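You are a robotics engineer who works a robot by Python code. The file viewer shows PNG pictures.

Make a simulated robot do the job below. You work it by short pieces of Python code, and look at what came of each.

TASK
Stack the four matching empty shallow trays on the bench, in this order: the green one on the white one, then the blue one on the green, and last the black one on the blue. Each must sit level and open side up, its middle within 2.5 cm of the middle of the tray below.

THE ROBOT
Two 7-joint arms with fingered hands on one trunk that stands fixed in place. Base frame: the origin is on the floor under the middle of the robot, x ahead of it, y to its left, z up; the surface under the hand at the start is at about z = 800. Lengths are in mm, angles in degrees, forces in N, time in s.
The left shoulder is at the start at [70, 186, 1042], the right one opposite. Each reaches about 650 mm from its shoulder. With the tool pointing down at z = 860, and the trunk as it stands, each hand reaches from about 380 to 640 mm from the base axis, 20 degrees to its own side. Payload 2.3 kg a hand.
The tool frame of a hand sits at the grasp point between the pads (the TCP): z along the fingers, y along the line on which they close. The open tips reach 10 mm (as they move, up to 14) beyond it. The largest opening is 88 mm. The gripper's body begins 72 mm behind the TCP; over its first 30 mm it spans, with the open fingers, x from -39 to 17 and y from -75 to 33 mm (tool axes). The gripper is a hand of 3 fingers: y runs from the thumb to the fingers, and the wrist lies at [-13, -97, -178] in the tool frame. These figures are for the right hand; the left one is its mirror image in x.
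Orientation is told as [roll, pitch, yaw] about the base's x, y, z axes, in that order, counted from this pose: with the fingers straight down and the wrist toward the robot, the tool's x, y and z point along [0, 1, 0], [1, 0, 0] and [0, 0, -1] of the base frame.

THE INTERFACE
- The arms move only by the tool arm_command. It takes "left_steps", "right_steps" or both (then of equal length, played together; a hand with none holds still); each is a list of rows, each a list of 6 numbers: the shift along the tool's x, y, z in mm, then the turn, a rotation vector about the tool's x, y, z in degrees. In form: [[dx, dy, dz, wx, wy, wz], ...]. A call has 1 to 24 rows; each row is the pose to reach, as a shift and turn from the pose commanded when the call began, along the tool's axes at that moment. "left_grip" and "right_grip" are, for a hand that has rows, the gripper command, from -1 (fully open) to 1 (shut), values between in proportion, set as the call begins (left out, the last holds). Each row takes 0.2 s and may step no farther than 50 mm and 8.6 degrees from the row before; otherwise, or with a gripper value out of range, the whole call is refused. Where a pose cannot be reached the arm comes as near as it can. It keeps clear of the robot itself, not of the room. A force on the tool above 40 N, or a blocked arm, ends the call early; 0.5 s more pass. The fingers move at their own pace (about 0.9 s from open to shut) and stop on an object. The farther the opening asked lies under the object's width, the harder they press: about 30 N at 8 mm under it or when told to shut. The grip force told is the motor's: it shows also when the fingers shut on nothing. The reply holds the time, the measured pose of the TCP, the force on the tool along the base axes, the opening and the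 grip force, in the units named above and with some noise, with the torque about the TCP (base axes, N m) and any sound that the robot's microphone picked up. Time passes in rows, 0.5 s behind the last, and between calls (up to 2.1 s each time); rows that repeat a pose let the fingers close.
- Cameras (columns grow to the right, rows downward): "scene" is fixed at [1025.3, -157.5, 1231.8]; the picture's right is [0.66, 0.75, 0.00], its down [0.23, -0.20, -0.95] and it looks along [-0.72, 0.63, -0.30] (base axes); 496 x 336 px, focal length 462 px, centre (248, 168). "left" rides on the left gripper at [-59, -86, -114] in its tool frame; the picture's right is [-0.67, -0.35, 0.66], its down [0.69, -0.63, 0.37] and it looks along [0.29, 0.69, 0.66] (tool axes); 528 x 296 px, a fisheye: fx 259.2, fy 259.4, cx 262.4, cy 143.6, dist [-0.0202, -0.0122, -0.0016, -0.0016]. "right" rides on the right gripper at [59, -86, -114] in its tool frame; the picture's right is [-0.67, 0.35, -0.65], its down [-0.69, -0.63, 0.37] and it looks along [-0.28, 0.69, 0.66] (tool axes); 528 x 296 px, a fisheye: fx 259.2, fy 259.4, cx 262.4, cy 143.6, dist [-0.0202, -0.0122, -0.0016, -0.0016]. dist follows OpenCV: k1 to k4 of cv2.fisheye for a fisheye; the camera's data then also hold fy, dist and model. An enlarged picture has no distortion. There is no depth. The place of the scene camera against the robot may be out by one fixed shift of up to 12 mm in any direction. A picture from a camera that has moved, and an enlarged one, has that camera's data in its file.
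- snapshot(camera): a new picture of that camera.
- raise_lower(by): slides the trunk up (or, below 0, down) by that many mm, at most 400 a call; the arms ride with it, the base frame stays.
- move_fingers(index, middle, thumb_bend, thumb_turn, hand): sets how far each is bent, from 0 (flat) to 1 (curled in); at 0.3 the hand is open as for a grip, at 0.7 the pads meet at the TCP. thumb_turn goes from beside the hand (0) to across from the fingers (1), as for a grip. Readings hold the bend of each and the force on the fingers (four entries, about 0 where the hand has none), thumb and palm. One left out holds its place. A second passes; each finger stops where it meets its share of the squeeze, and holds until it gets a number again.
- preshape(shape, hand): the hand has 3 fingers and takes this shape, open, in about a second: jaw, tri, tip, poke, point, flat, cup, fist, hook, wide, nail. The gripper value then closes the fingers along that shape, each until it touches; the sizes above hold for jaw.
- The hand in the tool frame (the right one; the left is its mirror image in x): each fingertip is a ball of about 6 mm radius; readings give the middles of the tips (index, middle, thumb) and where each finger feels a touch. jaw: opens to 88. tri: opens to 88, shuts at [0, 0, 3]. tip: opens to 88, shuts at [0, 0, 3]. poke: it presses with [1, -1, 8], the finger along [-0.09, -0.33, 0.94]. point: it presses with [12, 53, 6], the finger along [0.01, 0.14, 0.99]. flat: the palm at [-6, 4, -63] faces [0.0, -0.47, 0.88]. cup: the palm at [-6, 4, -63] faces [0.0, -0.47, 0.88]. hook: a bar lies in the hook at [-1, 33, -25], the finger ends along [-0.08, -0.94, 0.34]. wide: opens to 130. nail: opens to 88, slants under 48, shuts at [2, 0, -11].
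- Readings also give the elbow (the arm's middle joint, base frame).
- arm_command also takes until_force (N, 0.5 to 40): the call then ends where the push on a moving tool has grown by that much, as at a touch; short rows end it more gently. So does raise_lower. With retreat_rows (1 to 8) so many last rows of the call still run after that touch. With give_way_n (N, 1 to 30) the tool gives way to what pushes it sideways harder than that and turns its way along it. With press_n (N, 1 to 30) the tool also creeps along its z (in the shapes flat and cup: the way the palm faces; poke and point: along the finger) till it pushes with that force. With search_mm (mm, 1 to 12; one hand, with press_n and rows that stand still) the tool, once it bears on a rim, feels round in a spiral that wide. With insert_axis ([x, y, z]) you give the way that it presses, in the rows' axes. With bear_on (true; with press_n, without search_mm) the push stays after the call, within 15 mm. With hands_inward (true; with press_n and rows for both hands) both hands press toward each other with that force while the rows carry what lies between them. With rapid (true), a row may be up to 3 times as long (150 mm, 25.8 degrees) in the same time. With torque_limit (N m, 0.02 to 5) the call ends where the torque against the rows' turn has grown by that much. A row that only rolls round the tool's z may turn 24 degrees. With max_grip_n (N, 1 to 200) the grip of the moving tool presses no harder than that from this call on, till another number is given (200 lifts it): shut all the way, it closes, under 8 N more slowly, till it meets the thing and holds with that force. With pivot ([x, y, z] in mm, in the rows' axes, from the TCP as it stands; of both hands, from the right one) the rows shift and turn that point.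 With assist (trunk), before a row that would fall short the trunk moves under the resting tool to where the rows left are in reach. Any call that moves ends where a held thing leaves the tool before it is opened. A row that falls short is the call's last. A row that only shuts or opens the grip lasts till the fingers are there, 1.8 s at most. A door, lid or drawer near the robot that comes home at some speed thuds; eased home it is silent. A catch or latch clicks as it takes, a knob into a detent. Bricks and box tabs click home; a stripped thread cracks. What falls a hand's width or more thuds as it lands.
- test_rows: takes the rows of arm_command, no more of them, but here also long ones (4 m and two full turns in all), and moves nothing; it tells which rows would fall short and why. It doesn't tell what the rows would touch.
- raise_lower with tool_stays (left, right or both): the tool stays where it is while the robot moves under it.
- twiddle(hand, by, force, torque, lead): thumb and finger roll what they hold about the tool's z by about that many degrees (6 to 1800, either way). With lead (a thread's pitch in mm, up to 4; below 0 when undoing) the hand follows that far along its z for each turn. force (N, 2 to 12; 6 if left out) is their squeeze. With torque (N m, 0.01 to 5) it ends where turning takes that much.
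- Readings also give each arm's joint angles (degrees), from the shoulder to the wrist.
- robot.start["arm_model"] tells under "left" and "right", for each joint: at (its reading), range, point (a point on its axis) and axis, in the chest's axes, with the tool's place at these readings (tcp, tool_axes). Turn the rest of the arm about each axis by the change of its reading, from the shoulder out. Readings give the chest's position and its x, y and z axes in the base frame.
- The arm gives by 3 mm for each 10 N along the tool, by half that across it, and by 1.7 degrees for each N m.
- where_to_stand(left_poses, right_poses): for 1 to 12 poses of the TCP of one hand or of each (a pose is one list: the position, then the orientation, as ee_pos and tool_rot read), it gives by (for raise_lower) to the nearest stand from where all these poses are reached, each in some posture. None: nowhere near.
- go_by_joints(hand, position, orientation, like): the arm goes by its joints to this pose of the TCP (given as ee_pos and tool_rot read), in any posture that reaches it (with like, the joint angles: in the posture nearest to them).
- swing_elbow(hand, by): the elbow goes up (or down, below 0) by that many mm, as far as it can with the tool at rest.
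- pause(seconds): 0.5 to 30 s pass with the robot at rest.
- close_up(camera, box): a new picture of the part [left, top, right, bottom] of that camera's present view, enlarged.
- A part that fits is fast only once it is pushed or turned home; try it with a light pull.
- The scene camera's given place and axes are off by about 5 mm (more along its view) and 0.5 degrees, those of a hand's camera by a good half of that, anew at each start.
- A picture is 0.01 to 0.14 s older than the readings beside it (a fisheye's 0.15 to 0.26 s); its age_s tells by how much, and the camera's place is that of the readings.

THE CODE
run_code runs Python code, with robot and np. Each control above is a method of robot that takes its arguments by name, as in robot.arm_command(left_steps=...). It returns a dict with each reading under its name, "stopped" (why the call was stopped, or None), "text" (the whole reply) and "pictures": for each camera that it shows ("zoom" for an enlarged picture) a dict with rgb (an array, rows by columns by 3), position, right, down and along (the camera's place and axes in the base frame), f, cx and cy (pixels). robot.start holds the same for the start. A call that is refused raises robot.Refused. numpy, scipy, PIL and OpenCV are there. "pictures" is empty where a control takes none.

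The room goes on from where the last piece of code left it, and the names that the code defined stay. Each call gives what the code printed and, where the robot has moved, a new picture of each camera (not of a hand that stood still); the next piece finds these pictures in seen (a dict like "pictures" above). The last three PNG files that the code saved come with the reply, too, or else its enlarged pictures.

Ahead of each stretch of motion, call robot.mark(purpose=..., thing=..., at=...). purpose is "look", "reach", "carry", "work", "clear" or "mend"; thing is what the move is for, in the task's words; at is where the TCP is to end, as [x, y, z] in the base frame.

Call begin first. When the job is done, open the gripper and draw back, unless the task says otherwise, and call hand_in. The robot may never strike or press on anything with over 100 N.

Request:
begin()

```text
The code runs in /workdir/runs/start0.
time: 0.0
left_ee_pos: [298.5, 344.4, 988.9]
left_tool_rot: [0.0, 0.2, 0.0]
left_wrist_force: [0.5, 0.0, 0.6]
left_torque: [0.03, 0.0, 0.0]
left_finger_gap: 87.9
left_gripper_force: 0.0
left_shape: jaw
left_bend: [0.3, 0.3, 0.3, 0.97]
left_finger forces: [0.2, 0.0, 0.0, 0.1, 0.0, 0.0]
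left_fingertips: [[-5.4, 48.3, 1.7], [9.0, 50.2, 3.0], [0.0, -50.2, 0.5]]
left_joint angles: [155.1, -12.2, -72.9, 124.7, -107.9, 66.6, 75.4]
left_elbow: [171.6, 157.5, 1244.2]
right_ee_pos: [470.9, 15.5, 981.9]
right_tool_rot: [0.0, 0.1, 0.1]
right_wrist_force: [0.1, 1.0, -0.4]
right_torque: [0.01, -0.02, 0.0]
right_finger_gap: 87.1
right_gripper_force: 0.0
right_shape: jaw
right_bend: [0.3, 0.3, 0.3, 0.97]
right_finger forces: [0.0, 0.1, 0.0, 0.0, 0.1, 0.0]
right_fingertips: [[5.0, 48.8, 1.5], [-9.4, 50.2, 2.8], [-0.6, -50.1, 0.9]]
right_joint angles: [131.6, 1.6, 60.6, 77.1, 101.9, 62.7, -108.5]
right_elbow: [249.2, -171.9, 1183.9]
trunk travel left (down, up): [-600.0, 240.0]
chest position: [4.5, 2.0, 1041.1]
chest axes: [[1.0, 0.0002, -0.0042], [-0.0002, 1.0, -0.0017], [0.0042, 0.0017, 1.0]]
at 0 s; pictures: scene, right, left
```

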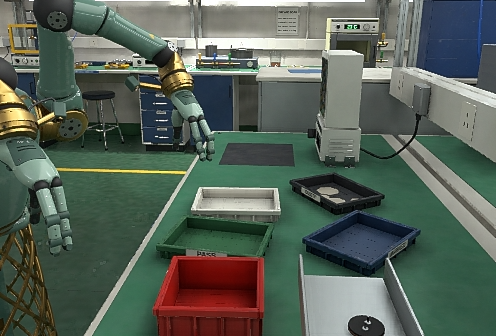

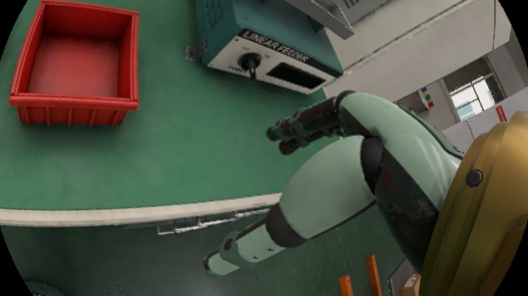

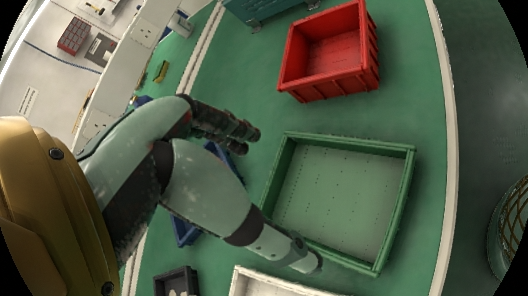

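```python
import json
print(robot.start.keys())
for k,v in robot.start['pictures'].items():
    print(k,{a:b for a,b in v.items() if a!='rgb'})
print(robot.start['arm_model'])
from PIL import Image
r=robot.close_up(camera='scene',box=[140,160,300,270])
z1=r['pictures']['zoom'];print({a:b for a,b in z1.items() if a!='rgb'},z1['rgb'].shape)
r=robot.close_up(camera='scene',box=[275,165,435,280])
z2=r['pictures']['zoom'];print({a:b for a,b in z2.items() if a!='rgb'},z2['rgb'].shape)
```

```text
dict_keys(['stopped', 'text', 'time', 'left_ee_pos', 'left_tool_rot', 'left_wrist_force', 'left_torque', 'left_finger_gap', 'left_gripper_force', 'left_shape', 'left_bend', 'left_finger forces', 'left_fingertips', 'left_joint angles', 'left_elbow', 'right_ee_pos', 'right_tool_rot', 'right_wrist_force', 'right_torque', 'right_finger_gap', 'right_gripper_force', 'right_shape', 'right_bend', 'right_finger forces', 'right_fingertips', 'right_joint angles', 'right_elbow', 'trunk travel left (down, up)', 'chest position', 'chest axes', 'pictures', 'arm_model'])
scene {'position': array([1025.3, -157.5, 1231.8]), 'right': array([0.6597, 0.7516, 0.    ]), 'down': array([ 0.2264, -0.1987, -0.9536]), 'along': array([-0.7167,  0.629 , -0.3012]), 'f': 461.6, 'cx': 248.0, 'cy': 168.0, 'age_s': 0.113}
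right {'position': array([ 384.8,   75.1, 1095. ]), 'right': array([ 0.3496, -0.6697,  0.6552]), 'down': array([-0.6304, -0.6855, -0.3643]), 'along': array([ 0.6931, -0.2857, -0.6618]), 'f': 259.2, 'cx': 262.4, 'cy': 143.6, 'fy': 259.4, 'dist': array([-0.0202, -0.0122, -0.0016, -0.0016]), 'model': 'fisheye', 'age_s': 0.237}
left {'position': array([ 211.3,  284.4, 1104.1]), 'right': array([-0.3492, -0.6705, -0.6546]), 'down': array([-0.6295,  0.6854, -0.3661]), 'along': array([ 0.6941,  0.2842, -0.6614]), 'f': 259.2, 'cx': 262.4, 'cy': 143.6, 'fy': 259.4, 'dist': array([-0.0202, -0.0122, -0.0016, -0.0016]), 'model': 'fisheye', 'age_s': 0.213}
{'left': {'at': [155.06, -12.22, -72.91, 124.69, -107.85, 66.65, 75.37], 'range': [[-66.0, 170.0], [-23.0, 147.0], [-147.0, 147.0], [2.0, 144.0], [-164.0, 164.0], [-115.0, 115.0], [-172.0, 172.0]], 'point': [[65.7, 130.4, 0.2], [65.7, 184.1, 0.3], [93.7, 169.5, 61.2], [167.2, 156.9, 204.8], [183.4, 225.2, 191.8], [191.5, 352.9, 126.6], [224.9, 353.0, 83.0]], 'axis': [[0.0, -1.0, -0.0017], [-0.9085, -0.0007, 0.4179], [-0.4084, 0.2133, -0.8875], [-0.8423, 0.2865, 0.4565], [-0.0566, -0.8894, 0.4537], [-0.7684, -0.2513, -0.5886], [-0.6077, -0.0019, 0.7942]], 'slides': [False, False, False, False, False, False, False], 'tcp': [289.7, 340.6, -50.5], 'tool_axes': [[-0.0001, 1.0, 0.0024], [1.0, 0.0001, 0.0074], [0.0074, 0.0024, -1.0]]}, 'right': {'at': [131.56, 1.57, 60.64, 77.13, 101.87, 62.71, -108.45], 'range': [[-66.0, 170.0], [-23.0, 147.0], [-147.0, 147.0], [2.0, 144.0], [-164.0, 164.0], [-115.0, 115.0], [-172.0, 172.0]], 'point': [[65.7, -134.0, -0.2], [65.7, -187.7, -0.3], [116.8, -189.7, 45.4], [244.1, -174.2, 144.1], [293.0, -122.3, 147.9], [365.1, -1.1, 120.5], [398.5, -1.0, 76.8]], 'axis': [[0.0, -1.0, -0.0017], [0.6665, 0.0013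, -0.7455], [0.7452, -0.0285, 0.6662], [-0.5709, 0.4889, 0.6595], [0.5019, 0.8436, -0.1909], [-0.7533, 0.3178, -0.5758], [0.6079, 0.0022, -0.794]], 'slides': [False, False, False, False, False, False, False], 'tcp': [463.3, 12.0, -56.5], 'tool_axes': [[-0.0002, 1.0, 0.0026], [1.0, 0.0002, 0.0076], [0.0076, 0.0026, -1.0]]}}
{'position': array([1025.3, -157.5, 1231.8]), 'right': array([0.6597, 0.7516, 0.    ]), 'down': array([ 0.2264, -0.1987, -0.9536]), 'along': array([-0.7167,  0.629 , -0.3012]), 'f': 1409.9, 'cx': 333.5, 'cy': 24.4, 'age_s': 0.113} (336, 496, 3)
{'position': array([1025.3, -157.5, 1231.8]), 'right': array([0.6597, 0.7516, 0.    ]), 'down': array([ 0.2264, -0.1987, -0.9536]), 'along': array([-0.7167,  0.629 , -0.3012]), 'f': 1348.6, 'cx': -64.6, 'cy': 8.8, 'age_s': 0.113} (336, 496, 3)
at 0 s; pictures: 002_zoom.png, 003_zoom.png
```

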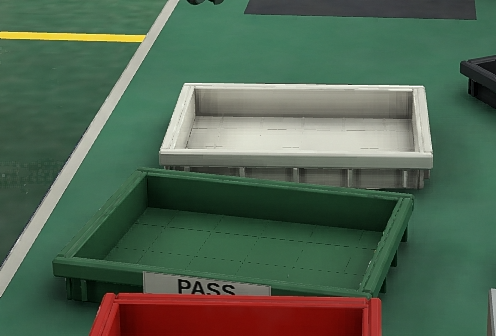

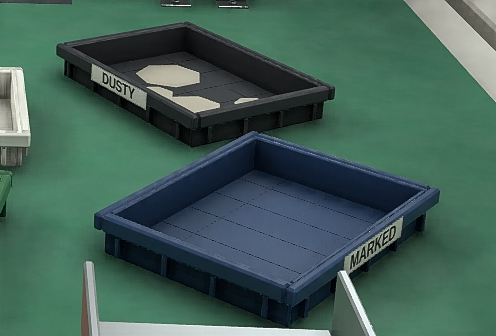

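```python
import cv2
def save(p,name,s=2):
    im=Image.fromarray(p['rgb'].astype(np.uint8))
    im=im.resize((im.width*s,im.height*s),Image.BICUBIC); im.save(name)
Z={}
for n,b in dict(white=[185,170,288,240],green=[150,200,280,288],black=[284,160,392,233],blue=[297,200,425,287]).items():
    Z[n]=robot.close_up(camera='scene',box=b)['pictures']['zoom']
    print(n,{a:Z[n][a] for a in ['f','cx','cy']})
for n in ['white','green','black']: save(Z[n],n+'.png')
```

```text
white {'f': 2215.6, 'cx': 303.2, 'cy': -9.6}
green {'f': 1761.1, 'cx': 373.9, 'cy': -122.0}
black {'f': 2119.8, 'cx': -165.3, 'cy': 37.1}
blue {'f': 1782.6, 'cx': -188.4, 'cy': -123.6}
at 0 s; pictures: white.png, green.png, black.png
```

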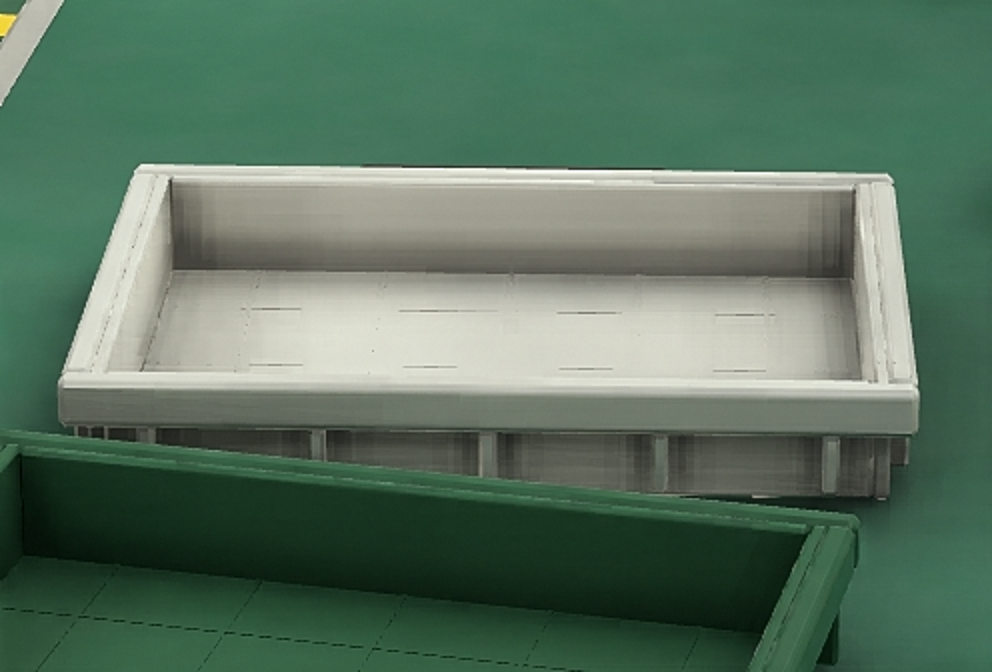

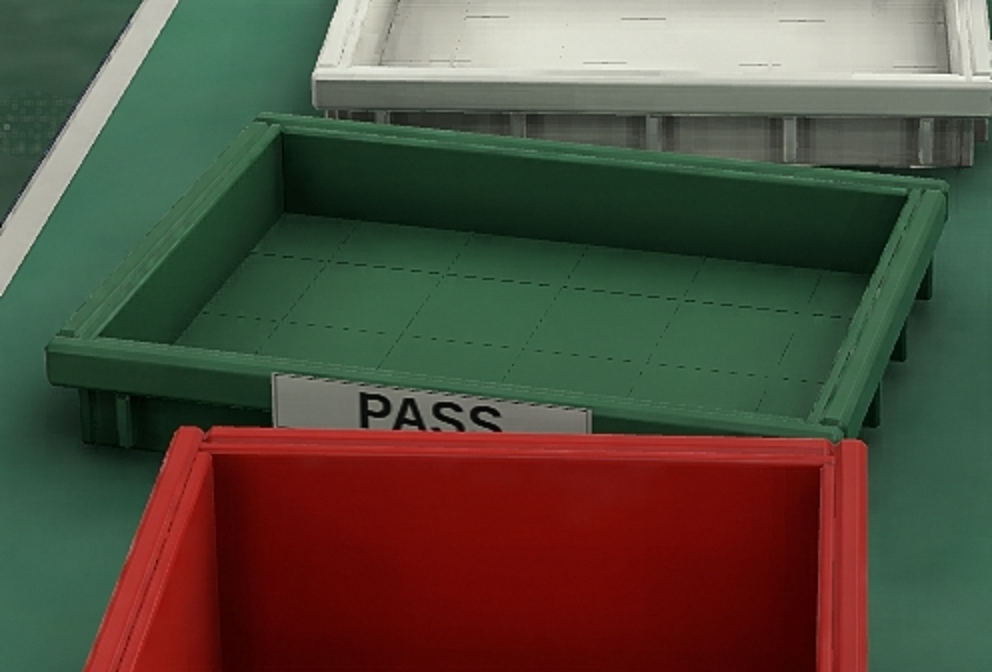

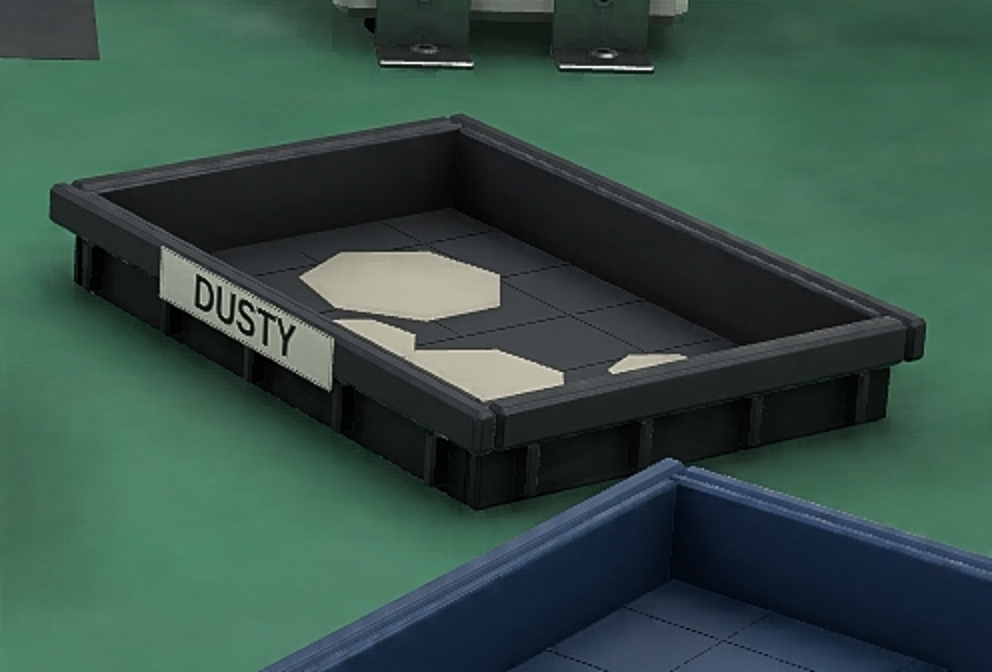

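```python
save(Z['blue'],'blue.png')
save(robot.start['pictures']['left'],'l0.png',3)
save(robot.start['pictures']['scene'],'s0.png',3)
```

```text
at 0 s; pictures: blue.png, l0.png, s0.png
```

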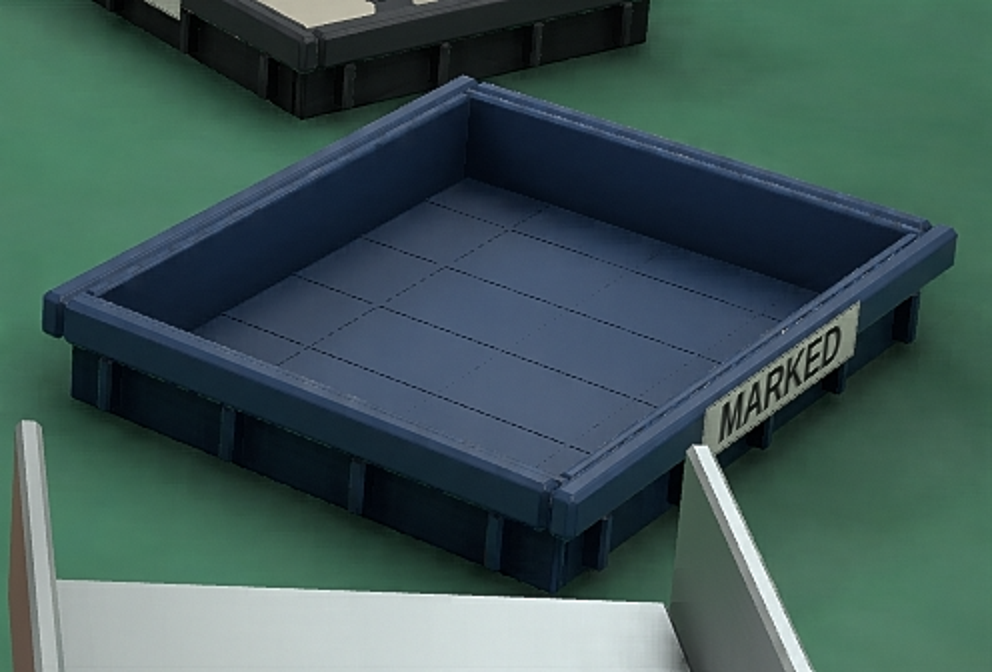

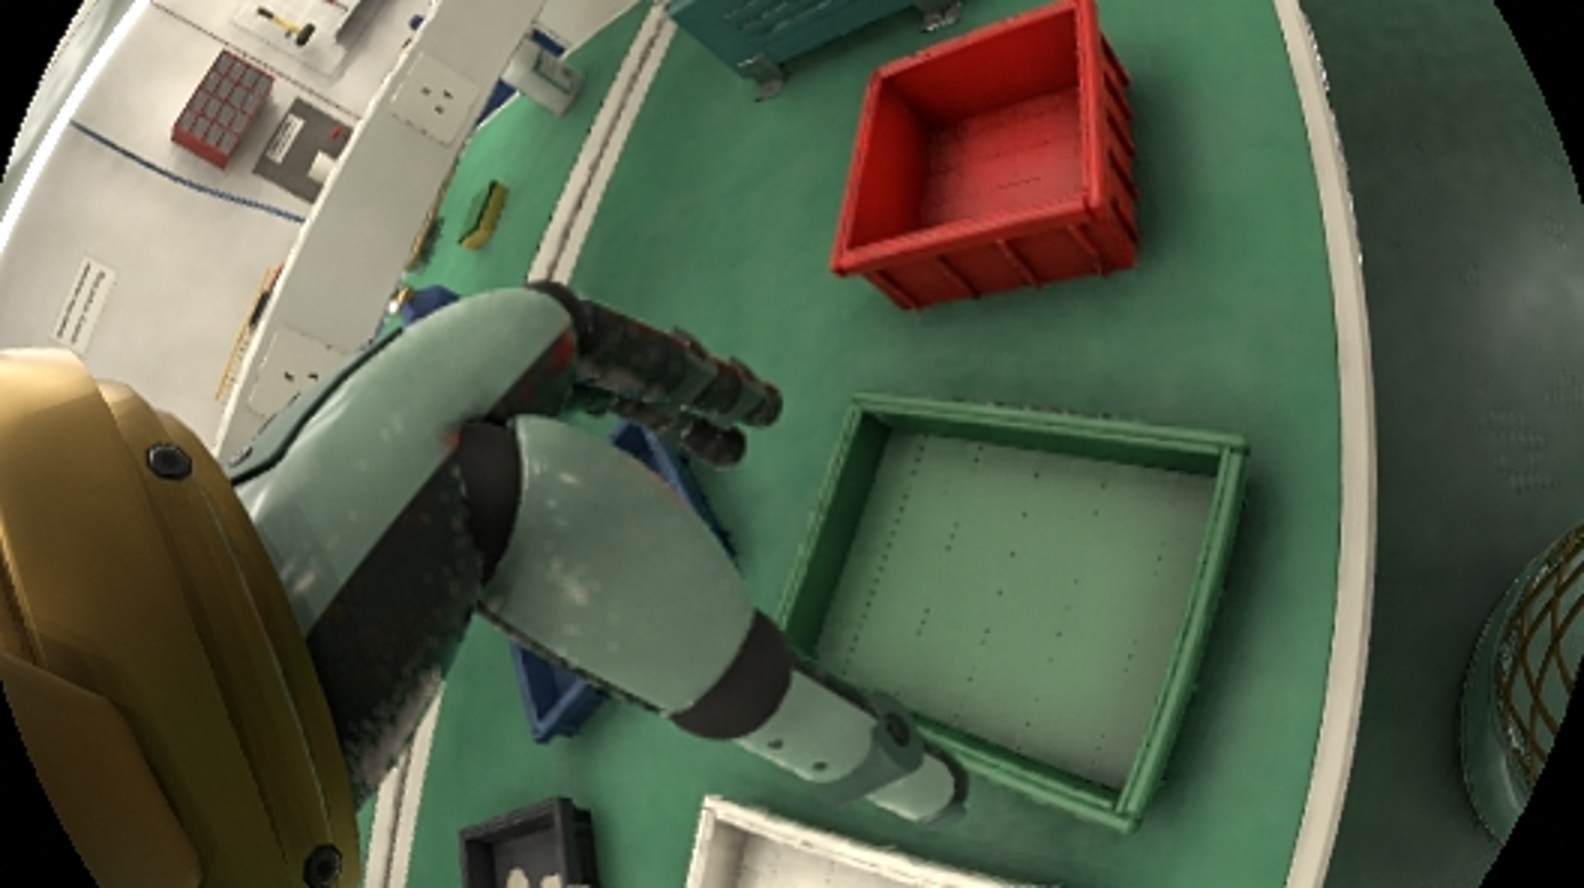

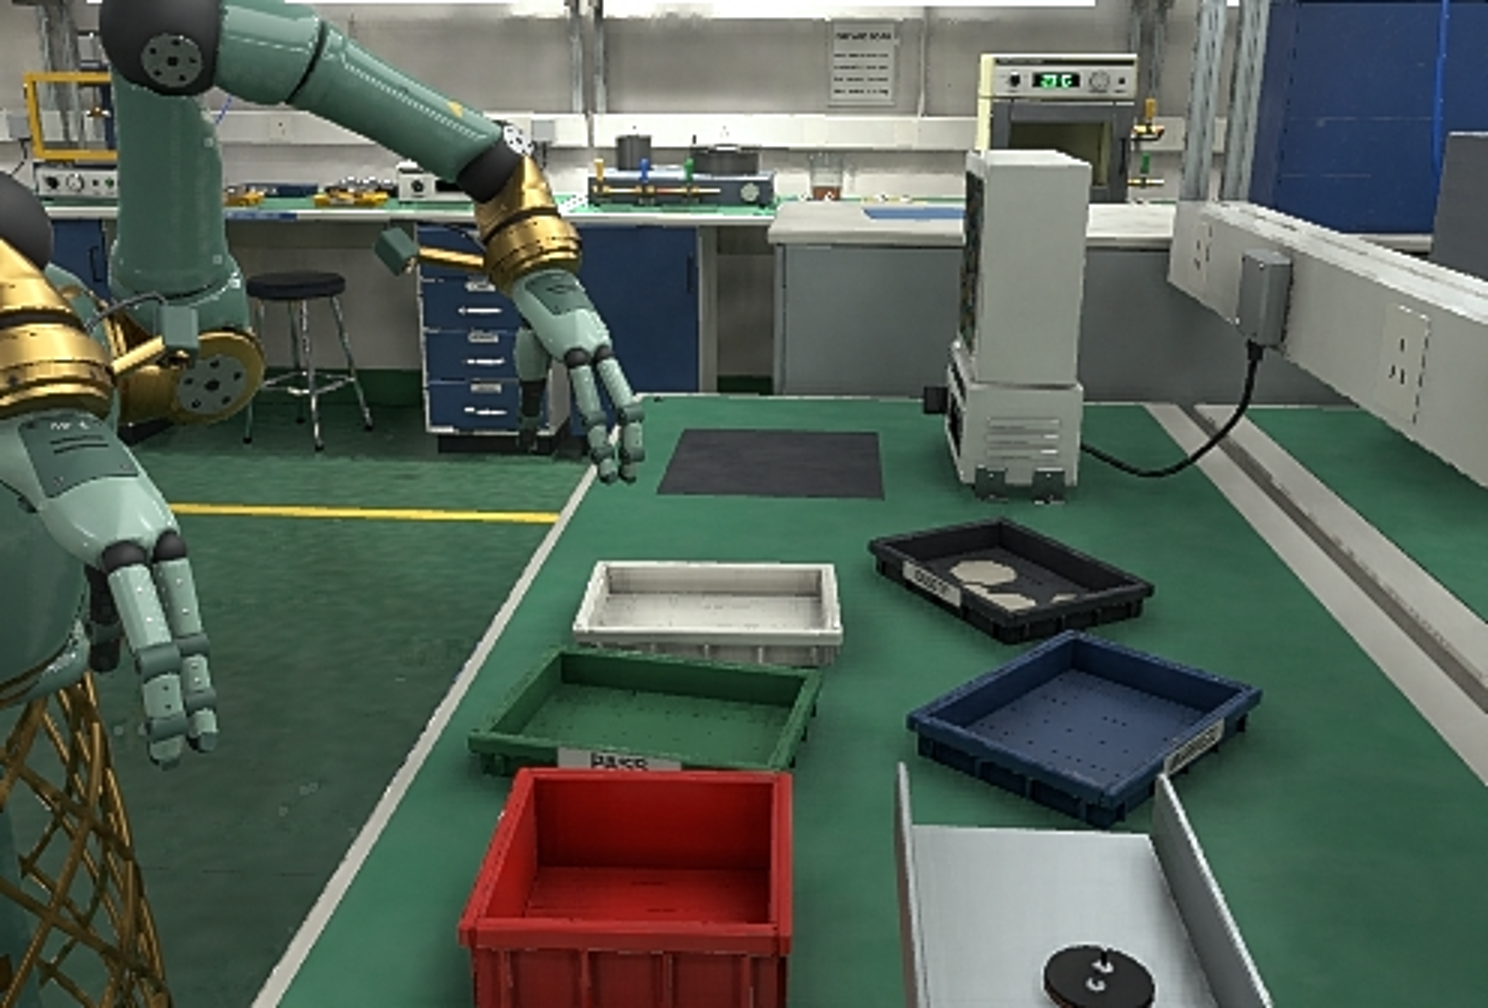

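```python
def ray(p,u,v):
    if p.get('model')=='fisheye':
        K=np.array([[p['f'],0,p['cx']],[0,p['fy'],p['cy']],[0,0,1]])
        xd=(u-p['cx'])/p['f']; yd=(v-p['cy'])/p['fy']; td=np.hypot(xd,yd); t=td; k=p['dist']
        for _ in range(20):
            t=td/(1+k[0]*t**2+k[1]*t**4+k[2]*t**6+k[3]*t**8)
        d=np.array([np.sin(t)*xd/max(td,1e-9),np.sin(t)*yd/max(td,1e-9),np.cos(t)])
    else:
        d=np.array([(u-p['cx'])/p['f'],(v-p['cy'])/p['f'],1.])
    w=d[0]*p['right']+d[1]*p['down']+d[2]*p['along']
    return np.array(p['position'],float),w/np.linalg.norm(w)
def proj(p,X):
    d=np.array(X,float)-p['position']
    x,y,z=d@p['right'],d@p['down'],d@p['along']
    if p.get('model')=='fisheye':
        r=np.hypot(x,y); t=np.arctan2(r,z); k=p['dist']
        td=t*(1+k[0]*t**2+k[1]*t**4+k[2]*t**6+k[3]*t**8)
        return np.array([p['cx']+p['f']*td*x/r,p['cy']+p['fy']*td*y/r])
    return np.array([p['cx']+p['f']*x/z,p['cy']+p['f']*y/z])
def onz(p,u,v,z):
    o,d=ray(p,u,v); return o+d*(z-o[2])/d[2]
def tri(rs):
    A=np.zeros((3,3));b=np.zeros(3)
    for o,d in rs:
        M=np.eye(3)-np.outer(d,d);A+=M;b+=M@o
    X=np.linalg.solve(A,b)
    return X,[np.linalg.norm(np.cross(X-o,d)) for o,d in rs]
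np.set_printoptions(precision=1,suppress=True)
C=dict(white=[(137,165),(893,175),(918,388),(58,376)],green=[(258,113),(948,182),(852,442),(46,342)],
 black=[(50,187),(456,114),(926,320),(490,408)],blue=[(43,295),(468,76),(957,230),(565,492)])
L0=robot.start['pictures']['left'];S0=robot.start['pictures']['scene'];R0=robot.start['pictures']['right']
print(tri([ray(Z['green'],258/2,113/2),ray(L0,1135/3,830/3)]))
print(tri([ray(Z['green'],46/2,342/2),ray(L0,1248/3,440/3)]))
print(tri([ray(Z['green'],852/2,442/2),ray(L0,855/3,396/3)]))
print(tri([ray(Z['white'],918/2,388/2),ray(L0,706/3,796/3)]))
print(tri([ray(S0,463/3,925/3),ray(R0,138,106)]))
print(tri([ray(S0,518/3,770/3),ray(L0,1095/3,205/3)]))
print(tri([ray(S0,790/3,772/3),ray(L0,835/3,268/3)]))
for z in [825,835]:
  for n in C:
    P=np.array([onz(Z[n],u/2,v/2,z) for u,v in C[n]])
    print(z,n,P[:,:2].tolist() and P[:,:2].round().tolist(),P.mean(0),[round(np.linalg.norm(P[i]-P[(i+1)%4])) for i in range(4)],[round(np.degrees(np.arctan2(*(P[(i+1)%4]-P[i])[1::-1]))) for i in range(4)])
```

```text
(array([234.2, 355.9, 831.4]), [np.float64(4.813909207692939), np.float64(4.813909207693022)])
(array([318.8, 238.6, 829.6]), [np.float64(6.278601571731534), np.float64(6.278601571731535)])
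(array([480.8, 357.5, 827. ]), [np.float64(4.0176710050771165), np.float64(4.017671005077302)])
(array([354.2, 530.9, 831.7]), [np.float64(2.975363724935378), np.float64(2.9753637249352627)])
(array([532.3, 112.2, 860. ]), [np.float64(7.000946930880697), np.float64(7.000946930880605)])
(array([426.1, 211.1, 859.2]), [np.float64(8.149505717118407), np.float64(8.149505717118549)])
(array([524.5, 319.5, 859. ]), [np.float64(3.185166243582941), np.float64(3.185166243582943)])
825 white [[98.0, 488.0], [238.0, 636.0], [346.0, 537.0], [206.0, 388.0]] [221.7 512.3 825. ] [203, 147, 204, 147] [47, -42, -133, 137]
825 green [[222.0, 358.0], [389.0, 475.0], [480.0, 354.0], [308.0, 237.0]] [349.7 356.2 825. ] [203, 151, 208, 149] [35, -53, -146, 125]
825 black [[214.0, 703.0], [249.0, 848.0], [446.0, 801.0], [408.0, 663.0]] [328.9 753.9 825. ] [149, 202, 144, 198] [76, -13, -105, 168]
825 blue [[474.0, 469.0], [459.0, 671.0], [608.0, 681.0], [621.0, 484.0]] [540.6 576.  825. ] [202, 150, 197, 148] [94, 4, -86, -174]
835 white [[121.0, 472.0], [257.0, 616.0], [362.0, 520.0], [226.0, 375.0]] [241.5 495.9 835. ] [198, 143, 199, 144] [47, -42, -133, 137]
835 green [[242.0, 346.0], [404.0, 460.0], [493.0, 342.0], [326.0, 228.0]] [366.3 343.5 835. ] [198, 148, 202, 145] [35, -53, -146, 125]
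835 black [[234.0, 682.0], [268.0, 823.0], [460.0, 778.0], [423.0, 643.0]] [346.1 731.5 835. ] [145, 197, 140, 193] [76, -13, -105, 168]
835 blue [[488.0, 454.0], [473.0, 650.0], [619.0, 660.0], [631.0, 468.0]] [552.5 558.  835. ] [197, 146, 193, 144] [94, 4, -86, -174]
at 0 s; pictures: none, as the robot has not moved
```

```python
from scipy.spatial.transform import Rotation as Rot
R0m=np.array([[0,1,0],[1,0,0],[0,0,-1.]]).T
def Rof(rpy): return Rot.from_euler('xyz',rpy,degrees=True).as_matrix()@R0m
def rpyof(R): return Rot.from_matrix(R@R0m.T).as_euler('xyz',degrees=True)
st=robot.start
za=robot.close_up(camera='scene',box=[160,110,243,166])['pictures']['zoom']
zb=robot.close_up(camera='scene',box=[10,205,93,261])['pictures']['zoom']
from PIL import ImageDraw
def savem(p,name,pts=[],lines=[],s=2,gamma=1):
    a=(255*(p['rgb']/255.)**gamma).astype(np.uint8)
    im=Image.fromarray(a); im=im.resize((im.width*s,im.height*s),Image.BICUBIC)
    d=ImageDraw.Draw(im)
    for X in pts:
        u,v=proj(p,X)*s; d.ellipse([u-3,v-3,u+3,v+3],outline=(255,0,0))
    for A,B in lines:
        q=[tuple(proj(p,A+(B-A)*t)*s) for t in np.linspace(0,1,12)]
        d.line(q,fill=(255,0,255),width=1)
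    im.save(name)
tipsL=[np.array(st['left_ee_pos'])+Rof(st['left_tool_rot'])@np.array(t) for t in st['left_fingertips']]
tipsR=[np.array(st['right_ee_pos'])+Rof(st['right_tool_rot'])@np.array(t) for t in st['right_fingertips']]
savem(za,'a.png',tipsL); savem(zb,'b.png',tipsR)
zg=robot.close_up(camera='left',box=[245,120,430,290])['pictures']['zoom']
print({a:b for a,b in zg.items() if a!='rgb'},zg['rgb'].shape)
savem(zg,'c.png',s=3)
print([proj(za,t)*2 for t in tipsL],[proj(zb,t)*2 for t in tipsR])
```

```text
{'position': array([ 211.3,  284.4, 1104.1]), 'right': array([-0.3, -0.7, -0.7]), 'down': array([-0.6,  0.7, -0.4]), 'along': array([ 0.7,  0.3, -0.7]), 'f': 534.9, 'cx': 40.6, 'cy': 80.3, 'age_s': 0.213} (528, 528, 3)
[array([581. , 575.3]), array([661., 569.]), array([262.3, 439.7])] [array([842. , 461.3]), array([705.3, 522.6]), array([437.5, 166.9])]
at 0 s; pictures: a.png, b.png, c.png
```

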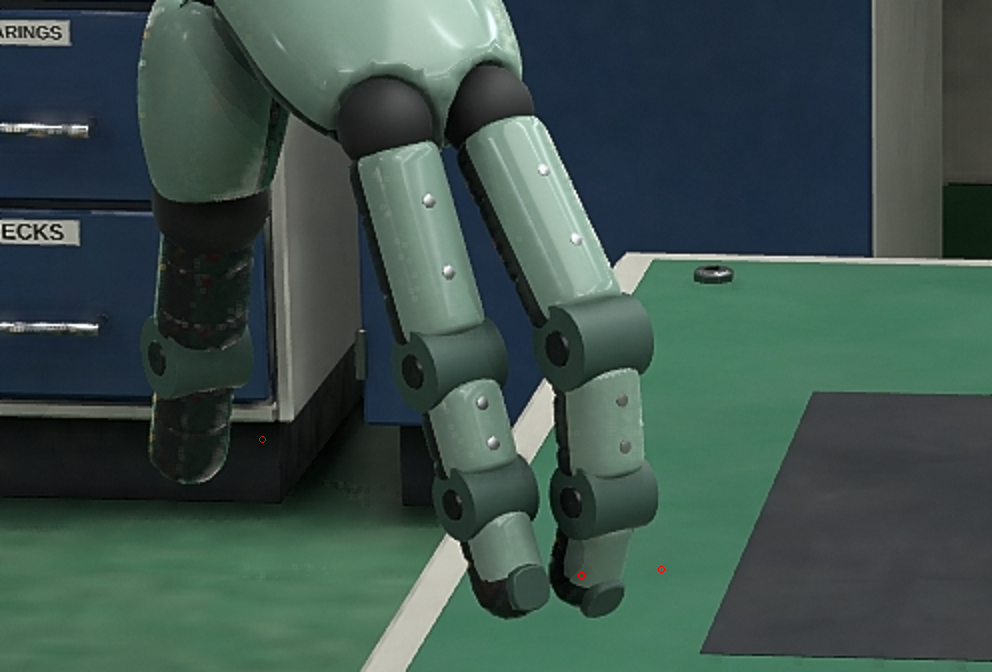

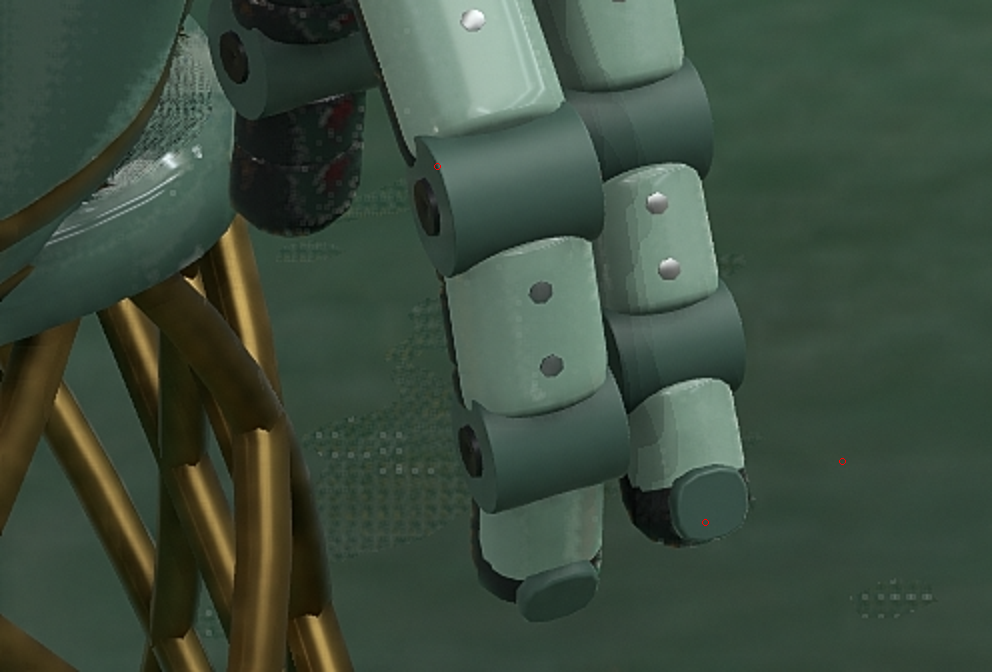

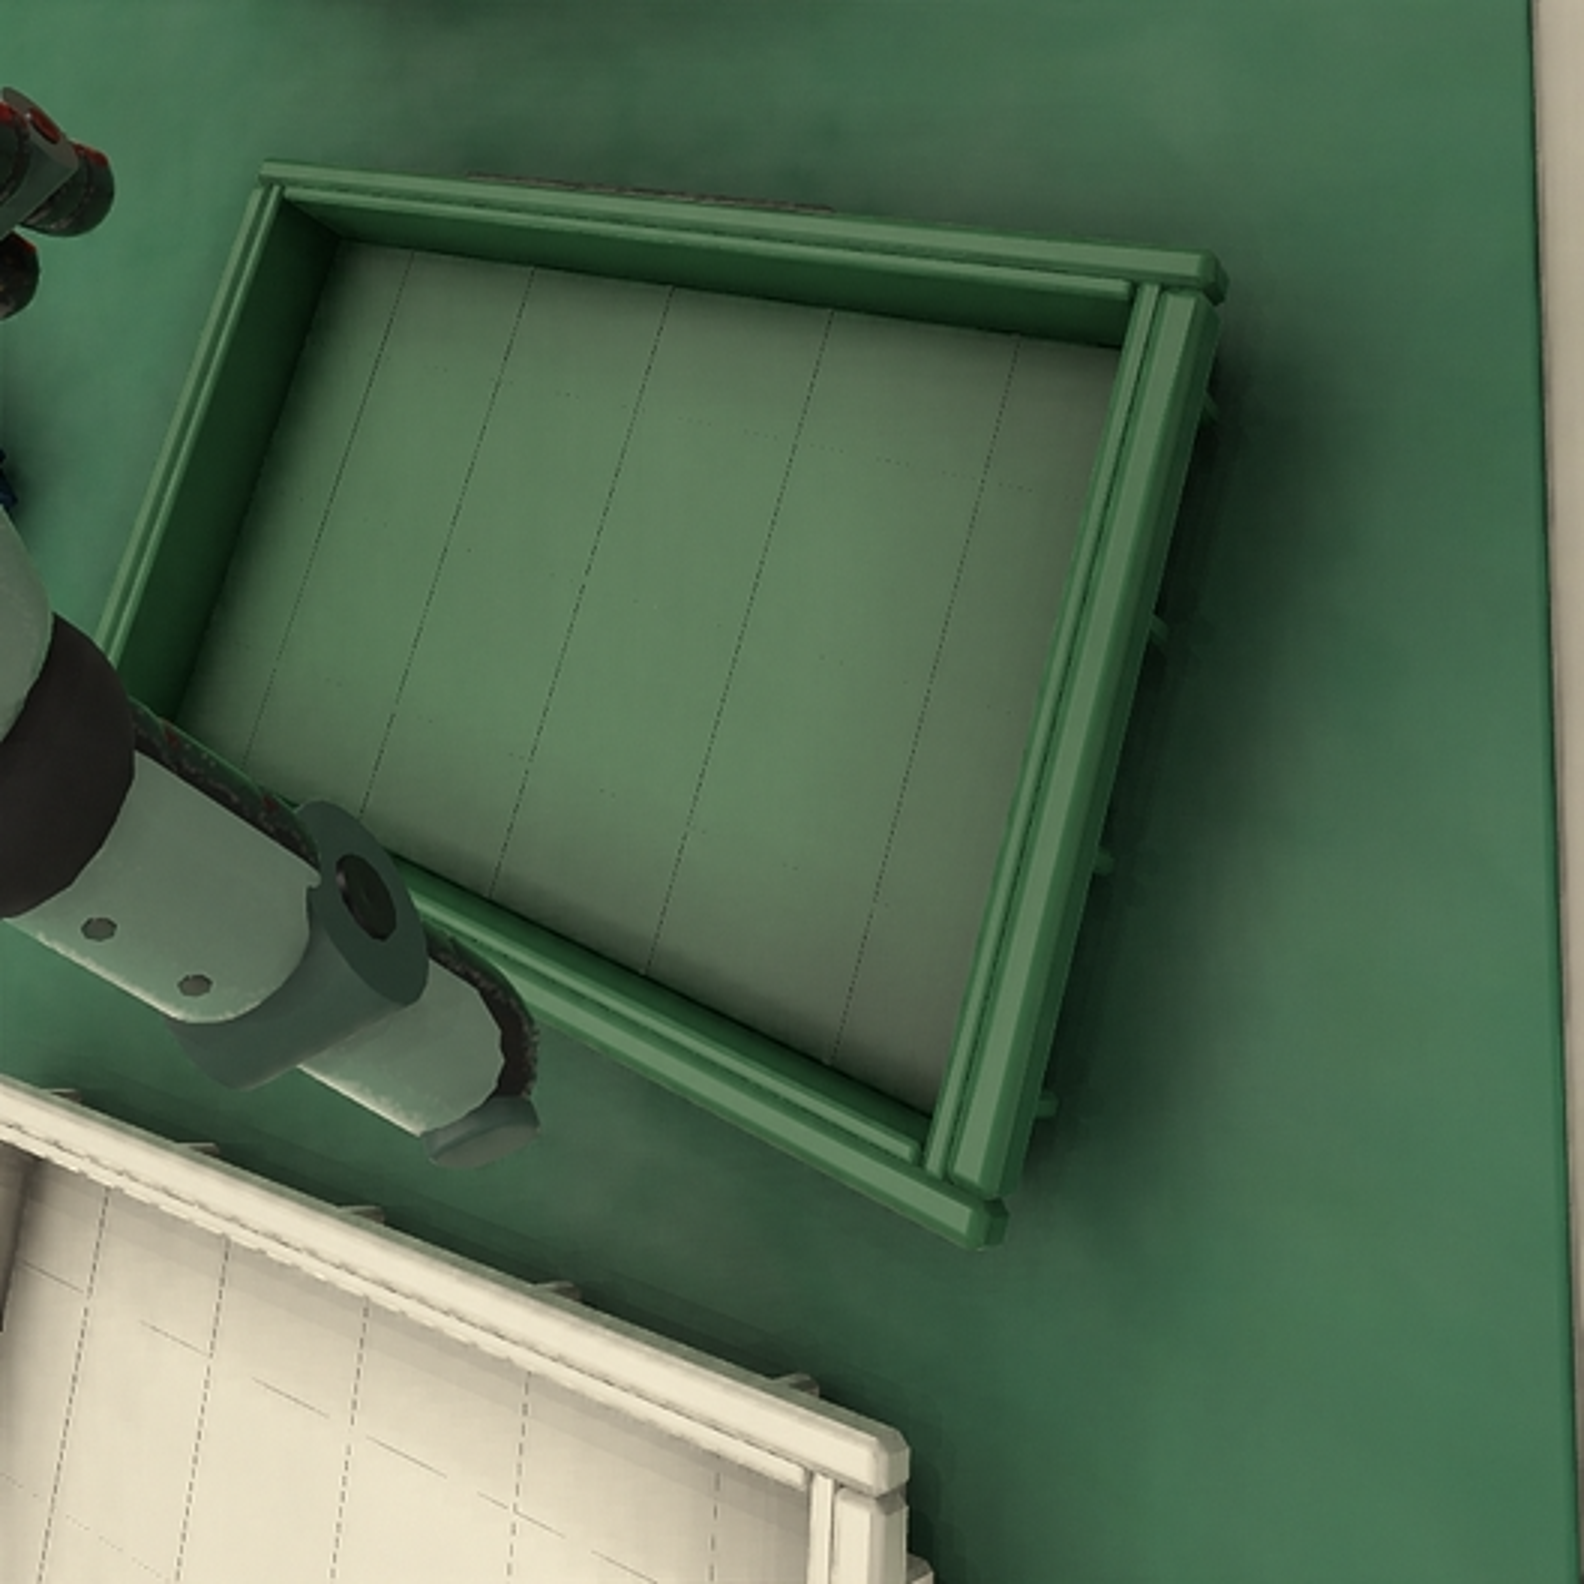

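```python
from scipy.optimize import least_squares
# observation: (camname, pic, body, feature, (u,v), sigma_px)
OBS=[]
def feat(g,f):
    a,b,t,w,H,fl=g
    k,su,sv=f
    if k=='it': return np.array([su*a,sv*b,H-0.7])
    if k=='if': return np.array([su*a,sv*b,fl])
    if k=='ob': return np.array([su*(a+t),sv*(b+t),0])
    if k=='ot': return np.array([su*(a+w),sv*(b+w),H-1])
def addp(cam,pic,body,d,s,sig=1.0):
    for f,uv in d.items(): OBS.append((cam,pic,body,f,np.array(uv)/s,sig*(2.0 if f[0]=='ot' else 1)))
addp('s',Z['white'],'white',{('ot',-1,1):(136,166),('ot',1,1):(894,176),('ot',1,-1):(919,390),('ot',-1,-1):(57,378),('it',-1,1):(171,179),('it',1,1):(855,188),('if',-1,1):(173,269),('if',1,1):(852,278),('ob',1,-1):(888,499)},2)
addp('s',Z['green'],'green',{('ot',-1,1):(257,113),('ot',1,1):(950,183),('ot',-1,-1):(44,344),('it',-1,1):(281,132),('it',1,1):(908,198),('if',-1,1):(285,211),('ob',-1,-1):(83,441)},2)
addp('s',Z['black'],'black',{('ot',-1,-1):(47,187),('ot',-1,1):(456,114),('ot',1,1):(929,322),('ot',1,-1):(485,414),('it',-1,1):(459,131),('if',-1,1):(455,208),('ob',1,-1):(476,509),('ob',1,1):(886,418),('ob',-1,-1):(75,285)},2)
addp('s',Z['blue'],'blue',{('ot',-1,1):(40,296),('ot',1,1):(468,76),('ot',1,-1):(960,232),('ot',-1,-1):(566,500),('it',1,1):(470,97),('if',1,1):(467,177),('ob',-1,-1):(555,594),('ob',-1,1):(72,397)},2)
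addp('l',zg,'green',{('if',1,-1):(341,240),('it',1,-1):(283,197),('it',-1,-1):(1131,297),('it',-1,1):(921,1160),('ot',1,-1):(261,160),('ot',-1,-1):(1224,253),('ot',-1,1):(996,1248)},3)
addp('l',zg,'white',{('it',-1,-1):(808,1486),('ot',-1,-1):(912,1436)},3)
addp('l',L0,'white',{('ot',1,-1):(706,796)},3,0.4)
for t,uv in zip(tipsL,[(508,583),(586,580),(190,447)]): OBS.append(('s',za,None,t,np.array(uv)/2,3))
for t,uv in zip(tipsR,[(685,490),(537,552),(296,172)]): OBS.append(('s',zb,None,t,np.array(uv)/2,6))
def corr(p,c):
    q=dict(p); M=np.array([p['right'],p['down'],p['along']]).T
    q['position']=p['position']+M@c[:3]
    M2=M@Rot.from_rotvec(np.radians(c[3:])).as_matrix()
    q['right'],q['down'],q['along']=M2.T
    return q
def Rz(a): return Rot.from_euler('z',a,degrees=True).as_matrix()
B={'white':[232,504,47],'green':[358,350,35],'black':[337,743,-13],'blue':[546,567,94]}
G=np.array([90,63,3,10,30,3.]); ZB=800.; CAM={'s':np.zeros(6),'l':np.zeros(6)}
def fit(verbose=True):
    global G,ZB
    names=list(B)
    x0=np.r_[CAM['s'],CAM['l'],G,ZB,np.concatenate([B[n] for n in names])]
    def un(x):
        d={};i=19
        for n in names: d[n]=x[i:i+len(B[n])]; i+=len(B[n])
        return {'s':x[:6],'l':x[6:12]},x[12:18],x[18],d
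    def res(x,det=False):
        cam,g,zb_,bd=un(x); r=[]; cache={}
        for c,p,b,f,uv,sig in OBS:
            if id(p) not in cache: cache[id(p)]=corr(p,cam[c])
            X=f if b is None else place(bd[b],zb_,feat(g,f))
            e=(proj(cache[id(p)],X)-uv)
            if det and np.linalg.norm(e)>1.5*sig: print(c,b,f,e)
            r+=list(e/sig)
        r+=list(cam['s']/[8,8,10,.4,.4,.4])+list(cam['l']/[2,2,2.5,.25,.25,.25])
        return np.array(r)
    s=least_squares(res,x0,loss='soft_l1')
    cam,G,ZB,bd=un(s.x); CAM.update(cam); B.update(bd)
    if verbose:
        res(s.x,True)
        sd=np.sqrt(np.diag(np.linalg.inv(s.jac.T@s.jac)))
        with np.printoptions(precision=2): print(CAM,'\nG',G,'ZB',ZB,'\n',B,'\nsd',sd)
def place(b,zb_,X):
    if len(b)==3: return np.array([b[0],b[1],zb_])+Rz(b[2])@X
    return np.array([b[0],b[1],b[3]])+Rz(b[2])@Rot.from_euler('xy',b[4:6],degrees=True).as_matrix()@X
fit()
```

```text
s white ('ot', 1, -1) [0.1 3.8]
s white ('ot', -1, -1) [1.6 4.4]
s green ('it', -1, 1) [ 0.3 -1.9]
s green ('it', 1, 1) [-0.4 -2.8]
s black ('ot', -1, 1) [4. 1.]
s black ('ot', 1, -1) [-2.9  2.4]
s blue ('ot', 1, 1) [-3.7  0.9]
s blue ('ot', -1, -1) [4.8 1.7]
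s blue ('it', 1, 1) [ 1.3 -0.7]
l green ('it', -1, 1) [ 0.9 -4.8]
l green ('ot', -1, 1) [-5.   2.8]
l white ('ot', -1, -1) [-8.7 -0.3]
{'s': array([10.85, -0.5 , 11.17,  0.12, -0.01, -0.35]), 'l': array([-1.98,  0.06, -0.29,  0.13, -0.06,  0.17])} 
G [89.63 65.06  3.56  9.87 29.37  3.37] ZB 802.5100747578782 
 {'white': array([236.86, 515.01,  47.8 ]), 'green': array([360.94, 362.5 ,  35.62]), 'black': array([337.89, 756.5 , -13.46]), 'blue': array([547.2 , 581.01,  95.  ])} 
sd [3.1  1.76 3.24 0.11 0.18 0.11 1.58 1.92 1.48 0.25 0.21 0.24 0.46 0.51
 0.34 0.34 0.41 0.48 1.49 2.37 2.13 0.24 1.95 1.57 0.25 2.53 3.42 0.28
 1.81 2.95 0.27]
at 0 s; pictures: none, as the robot has not moved
```

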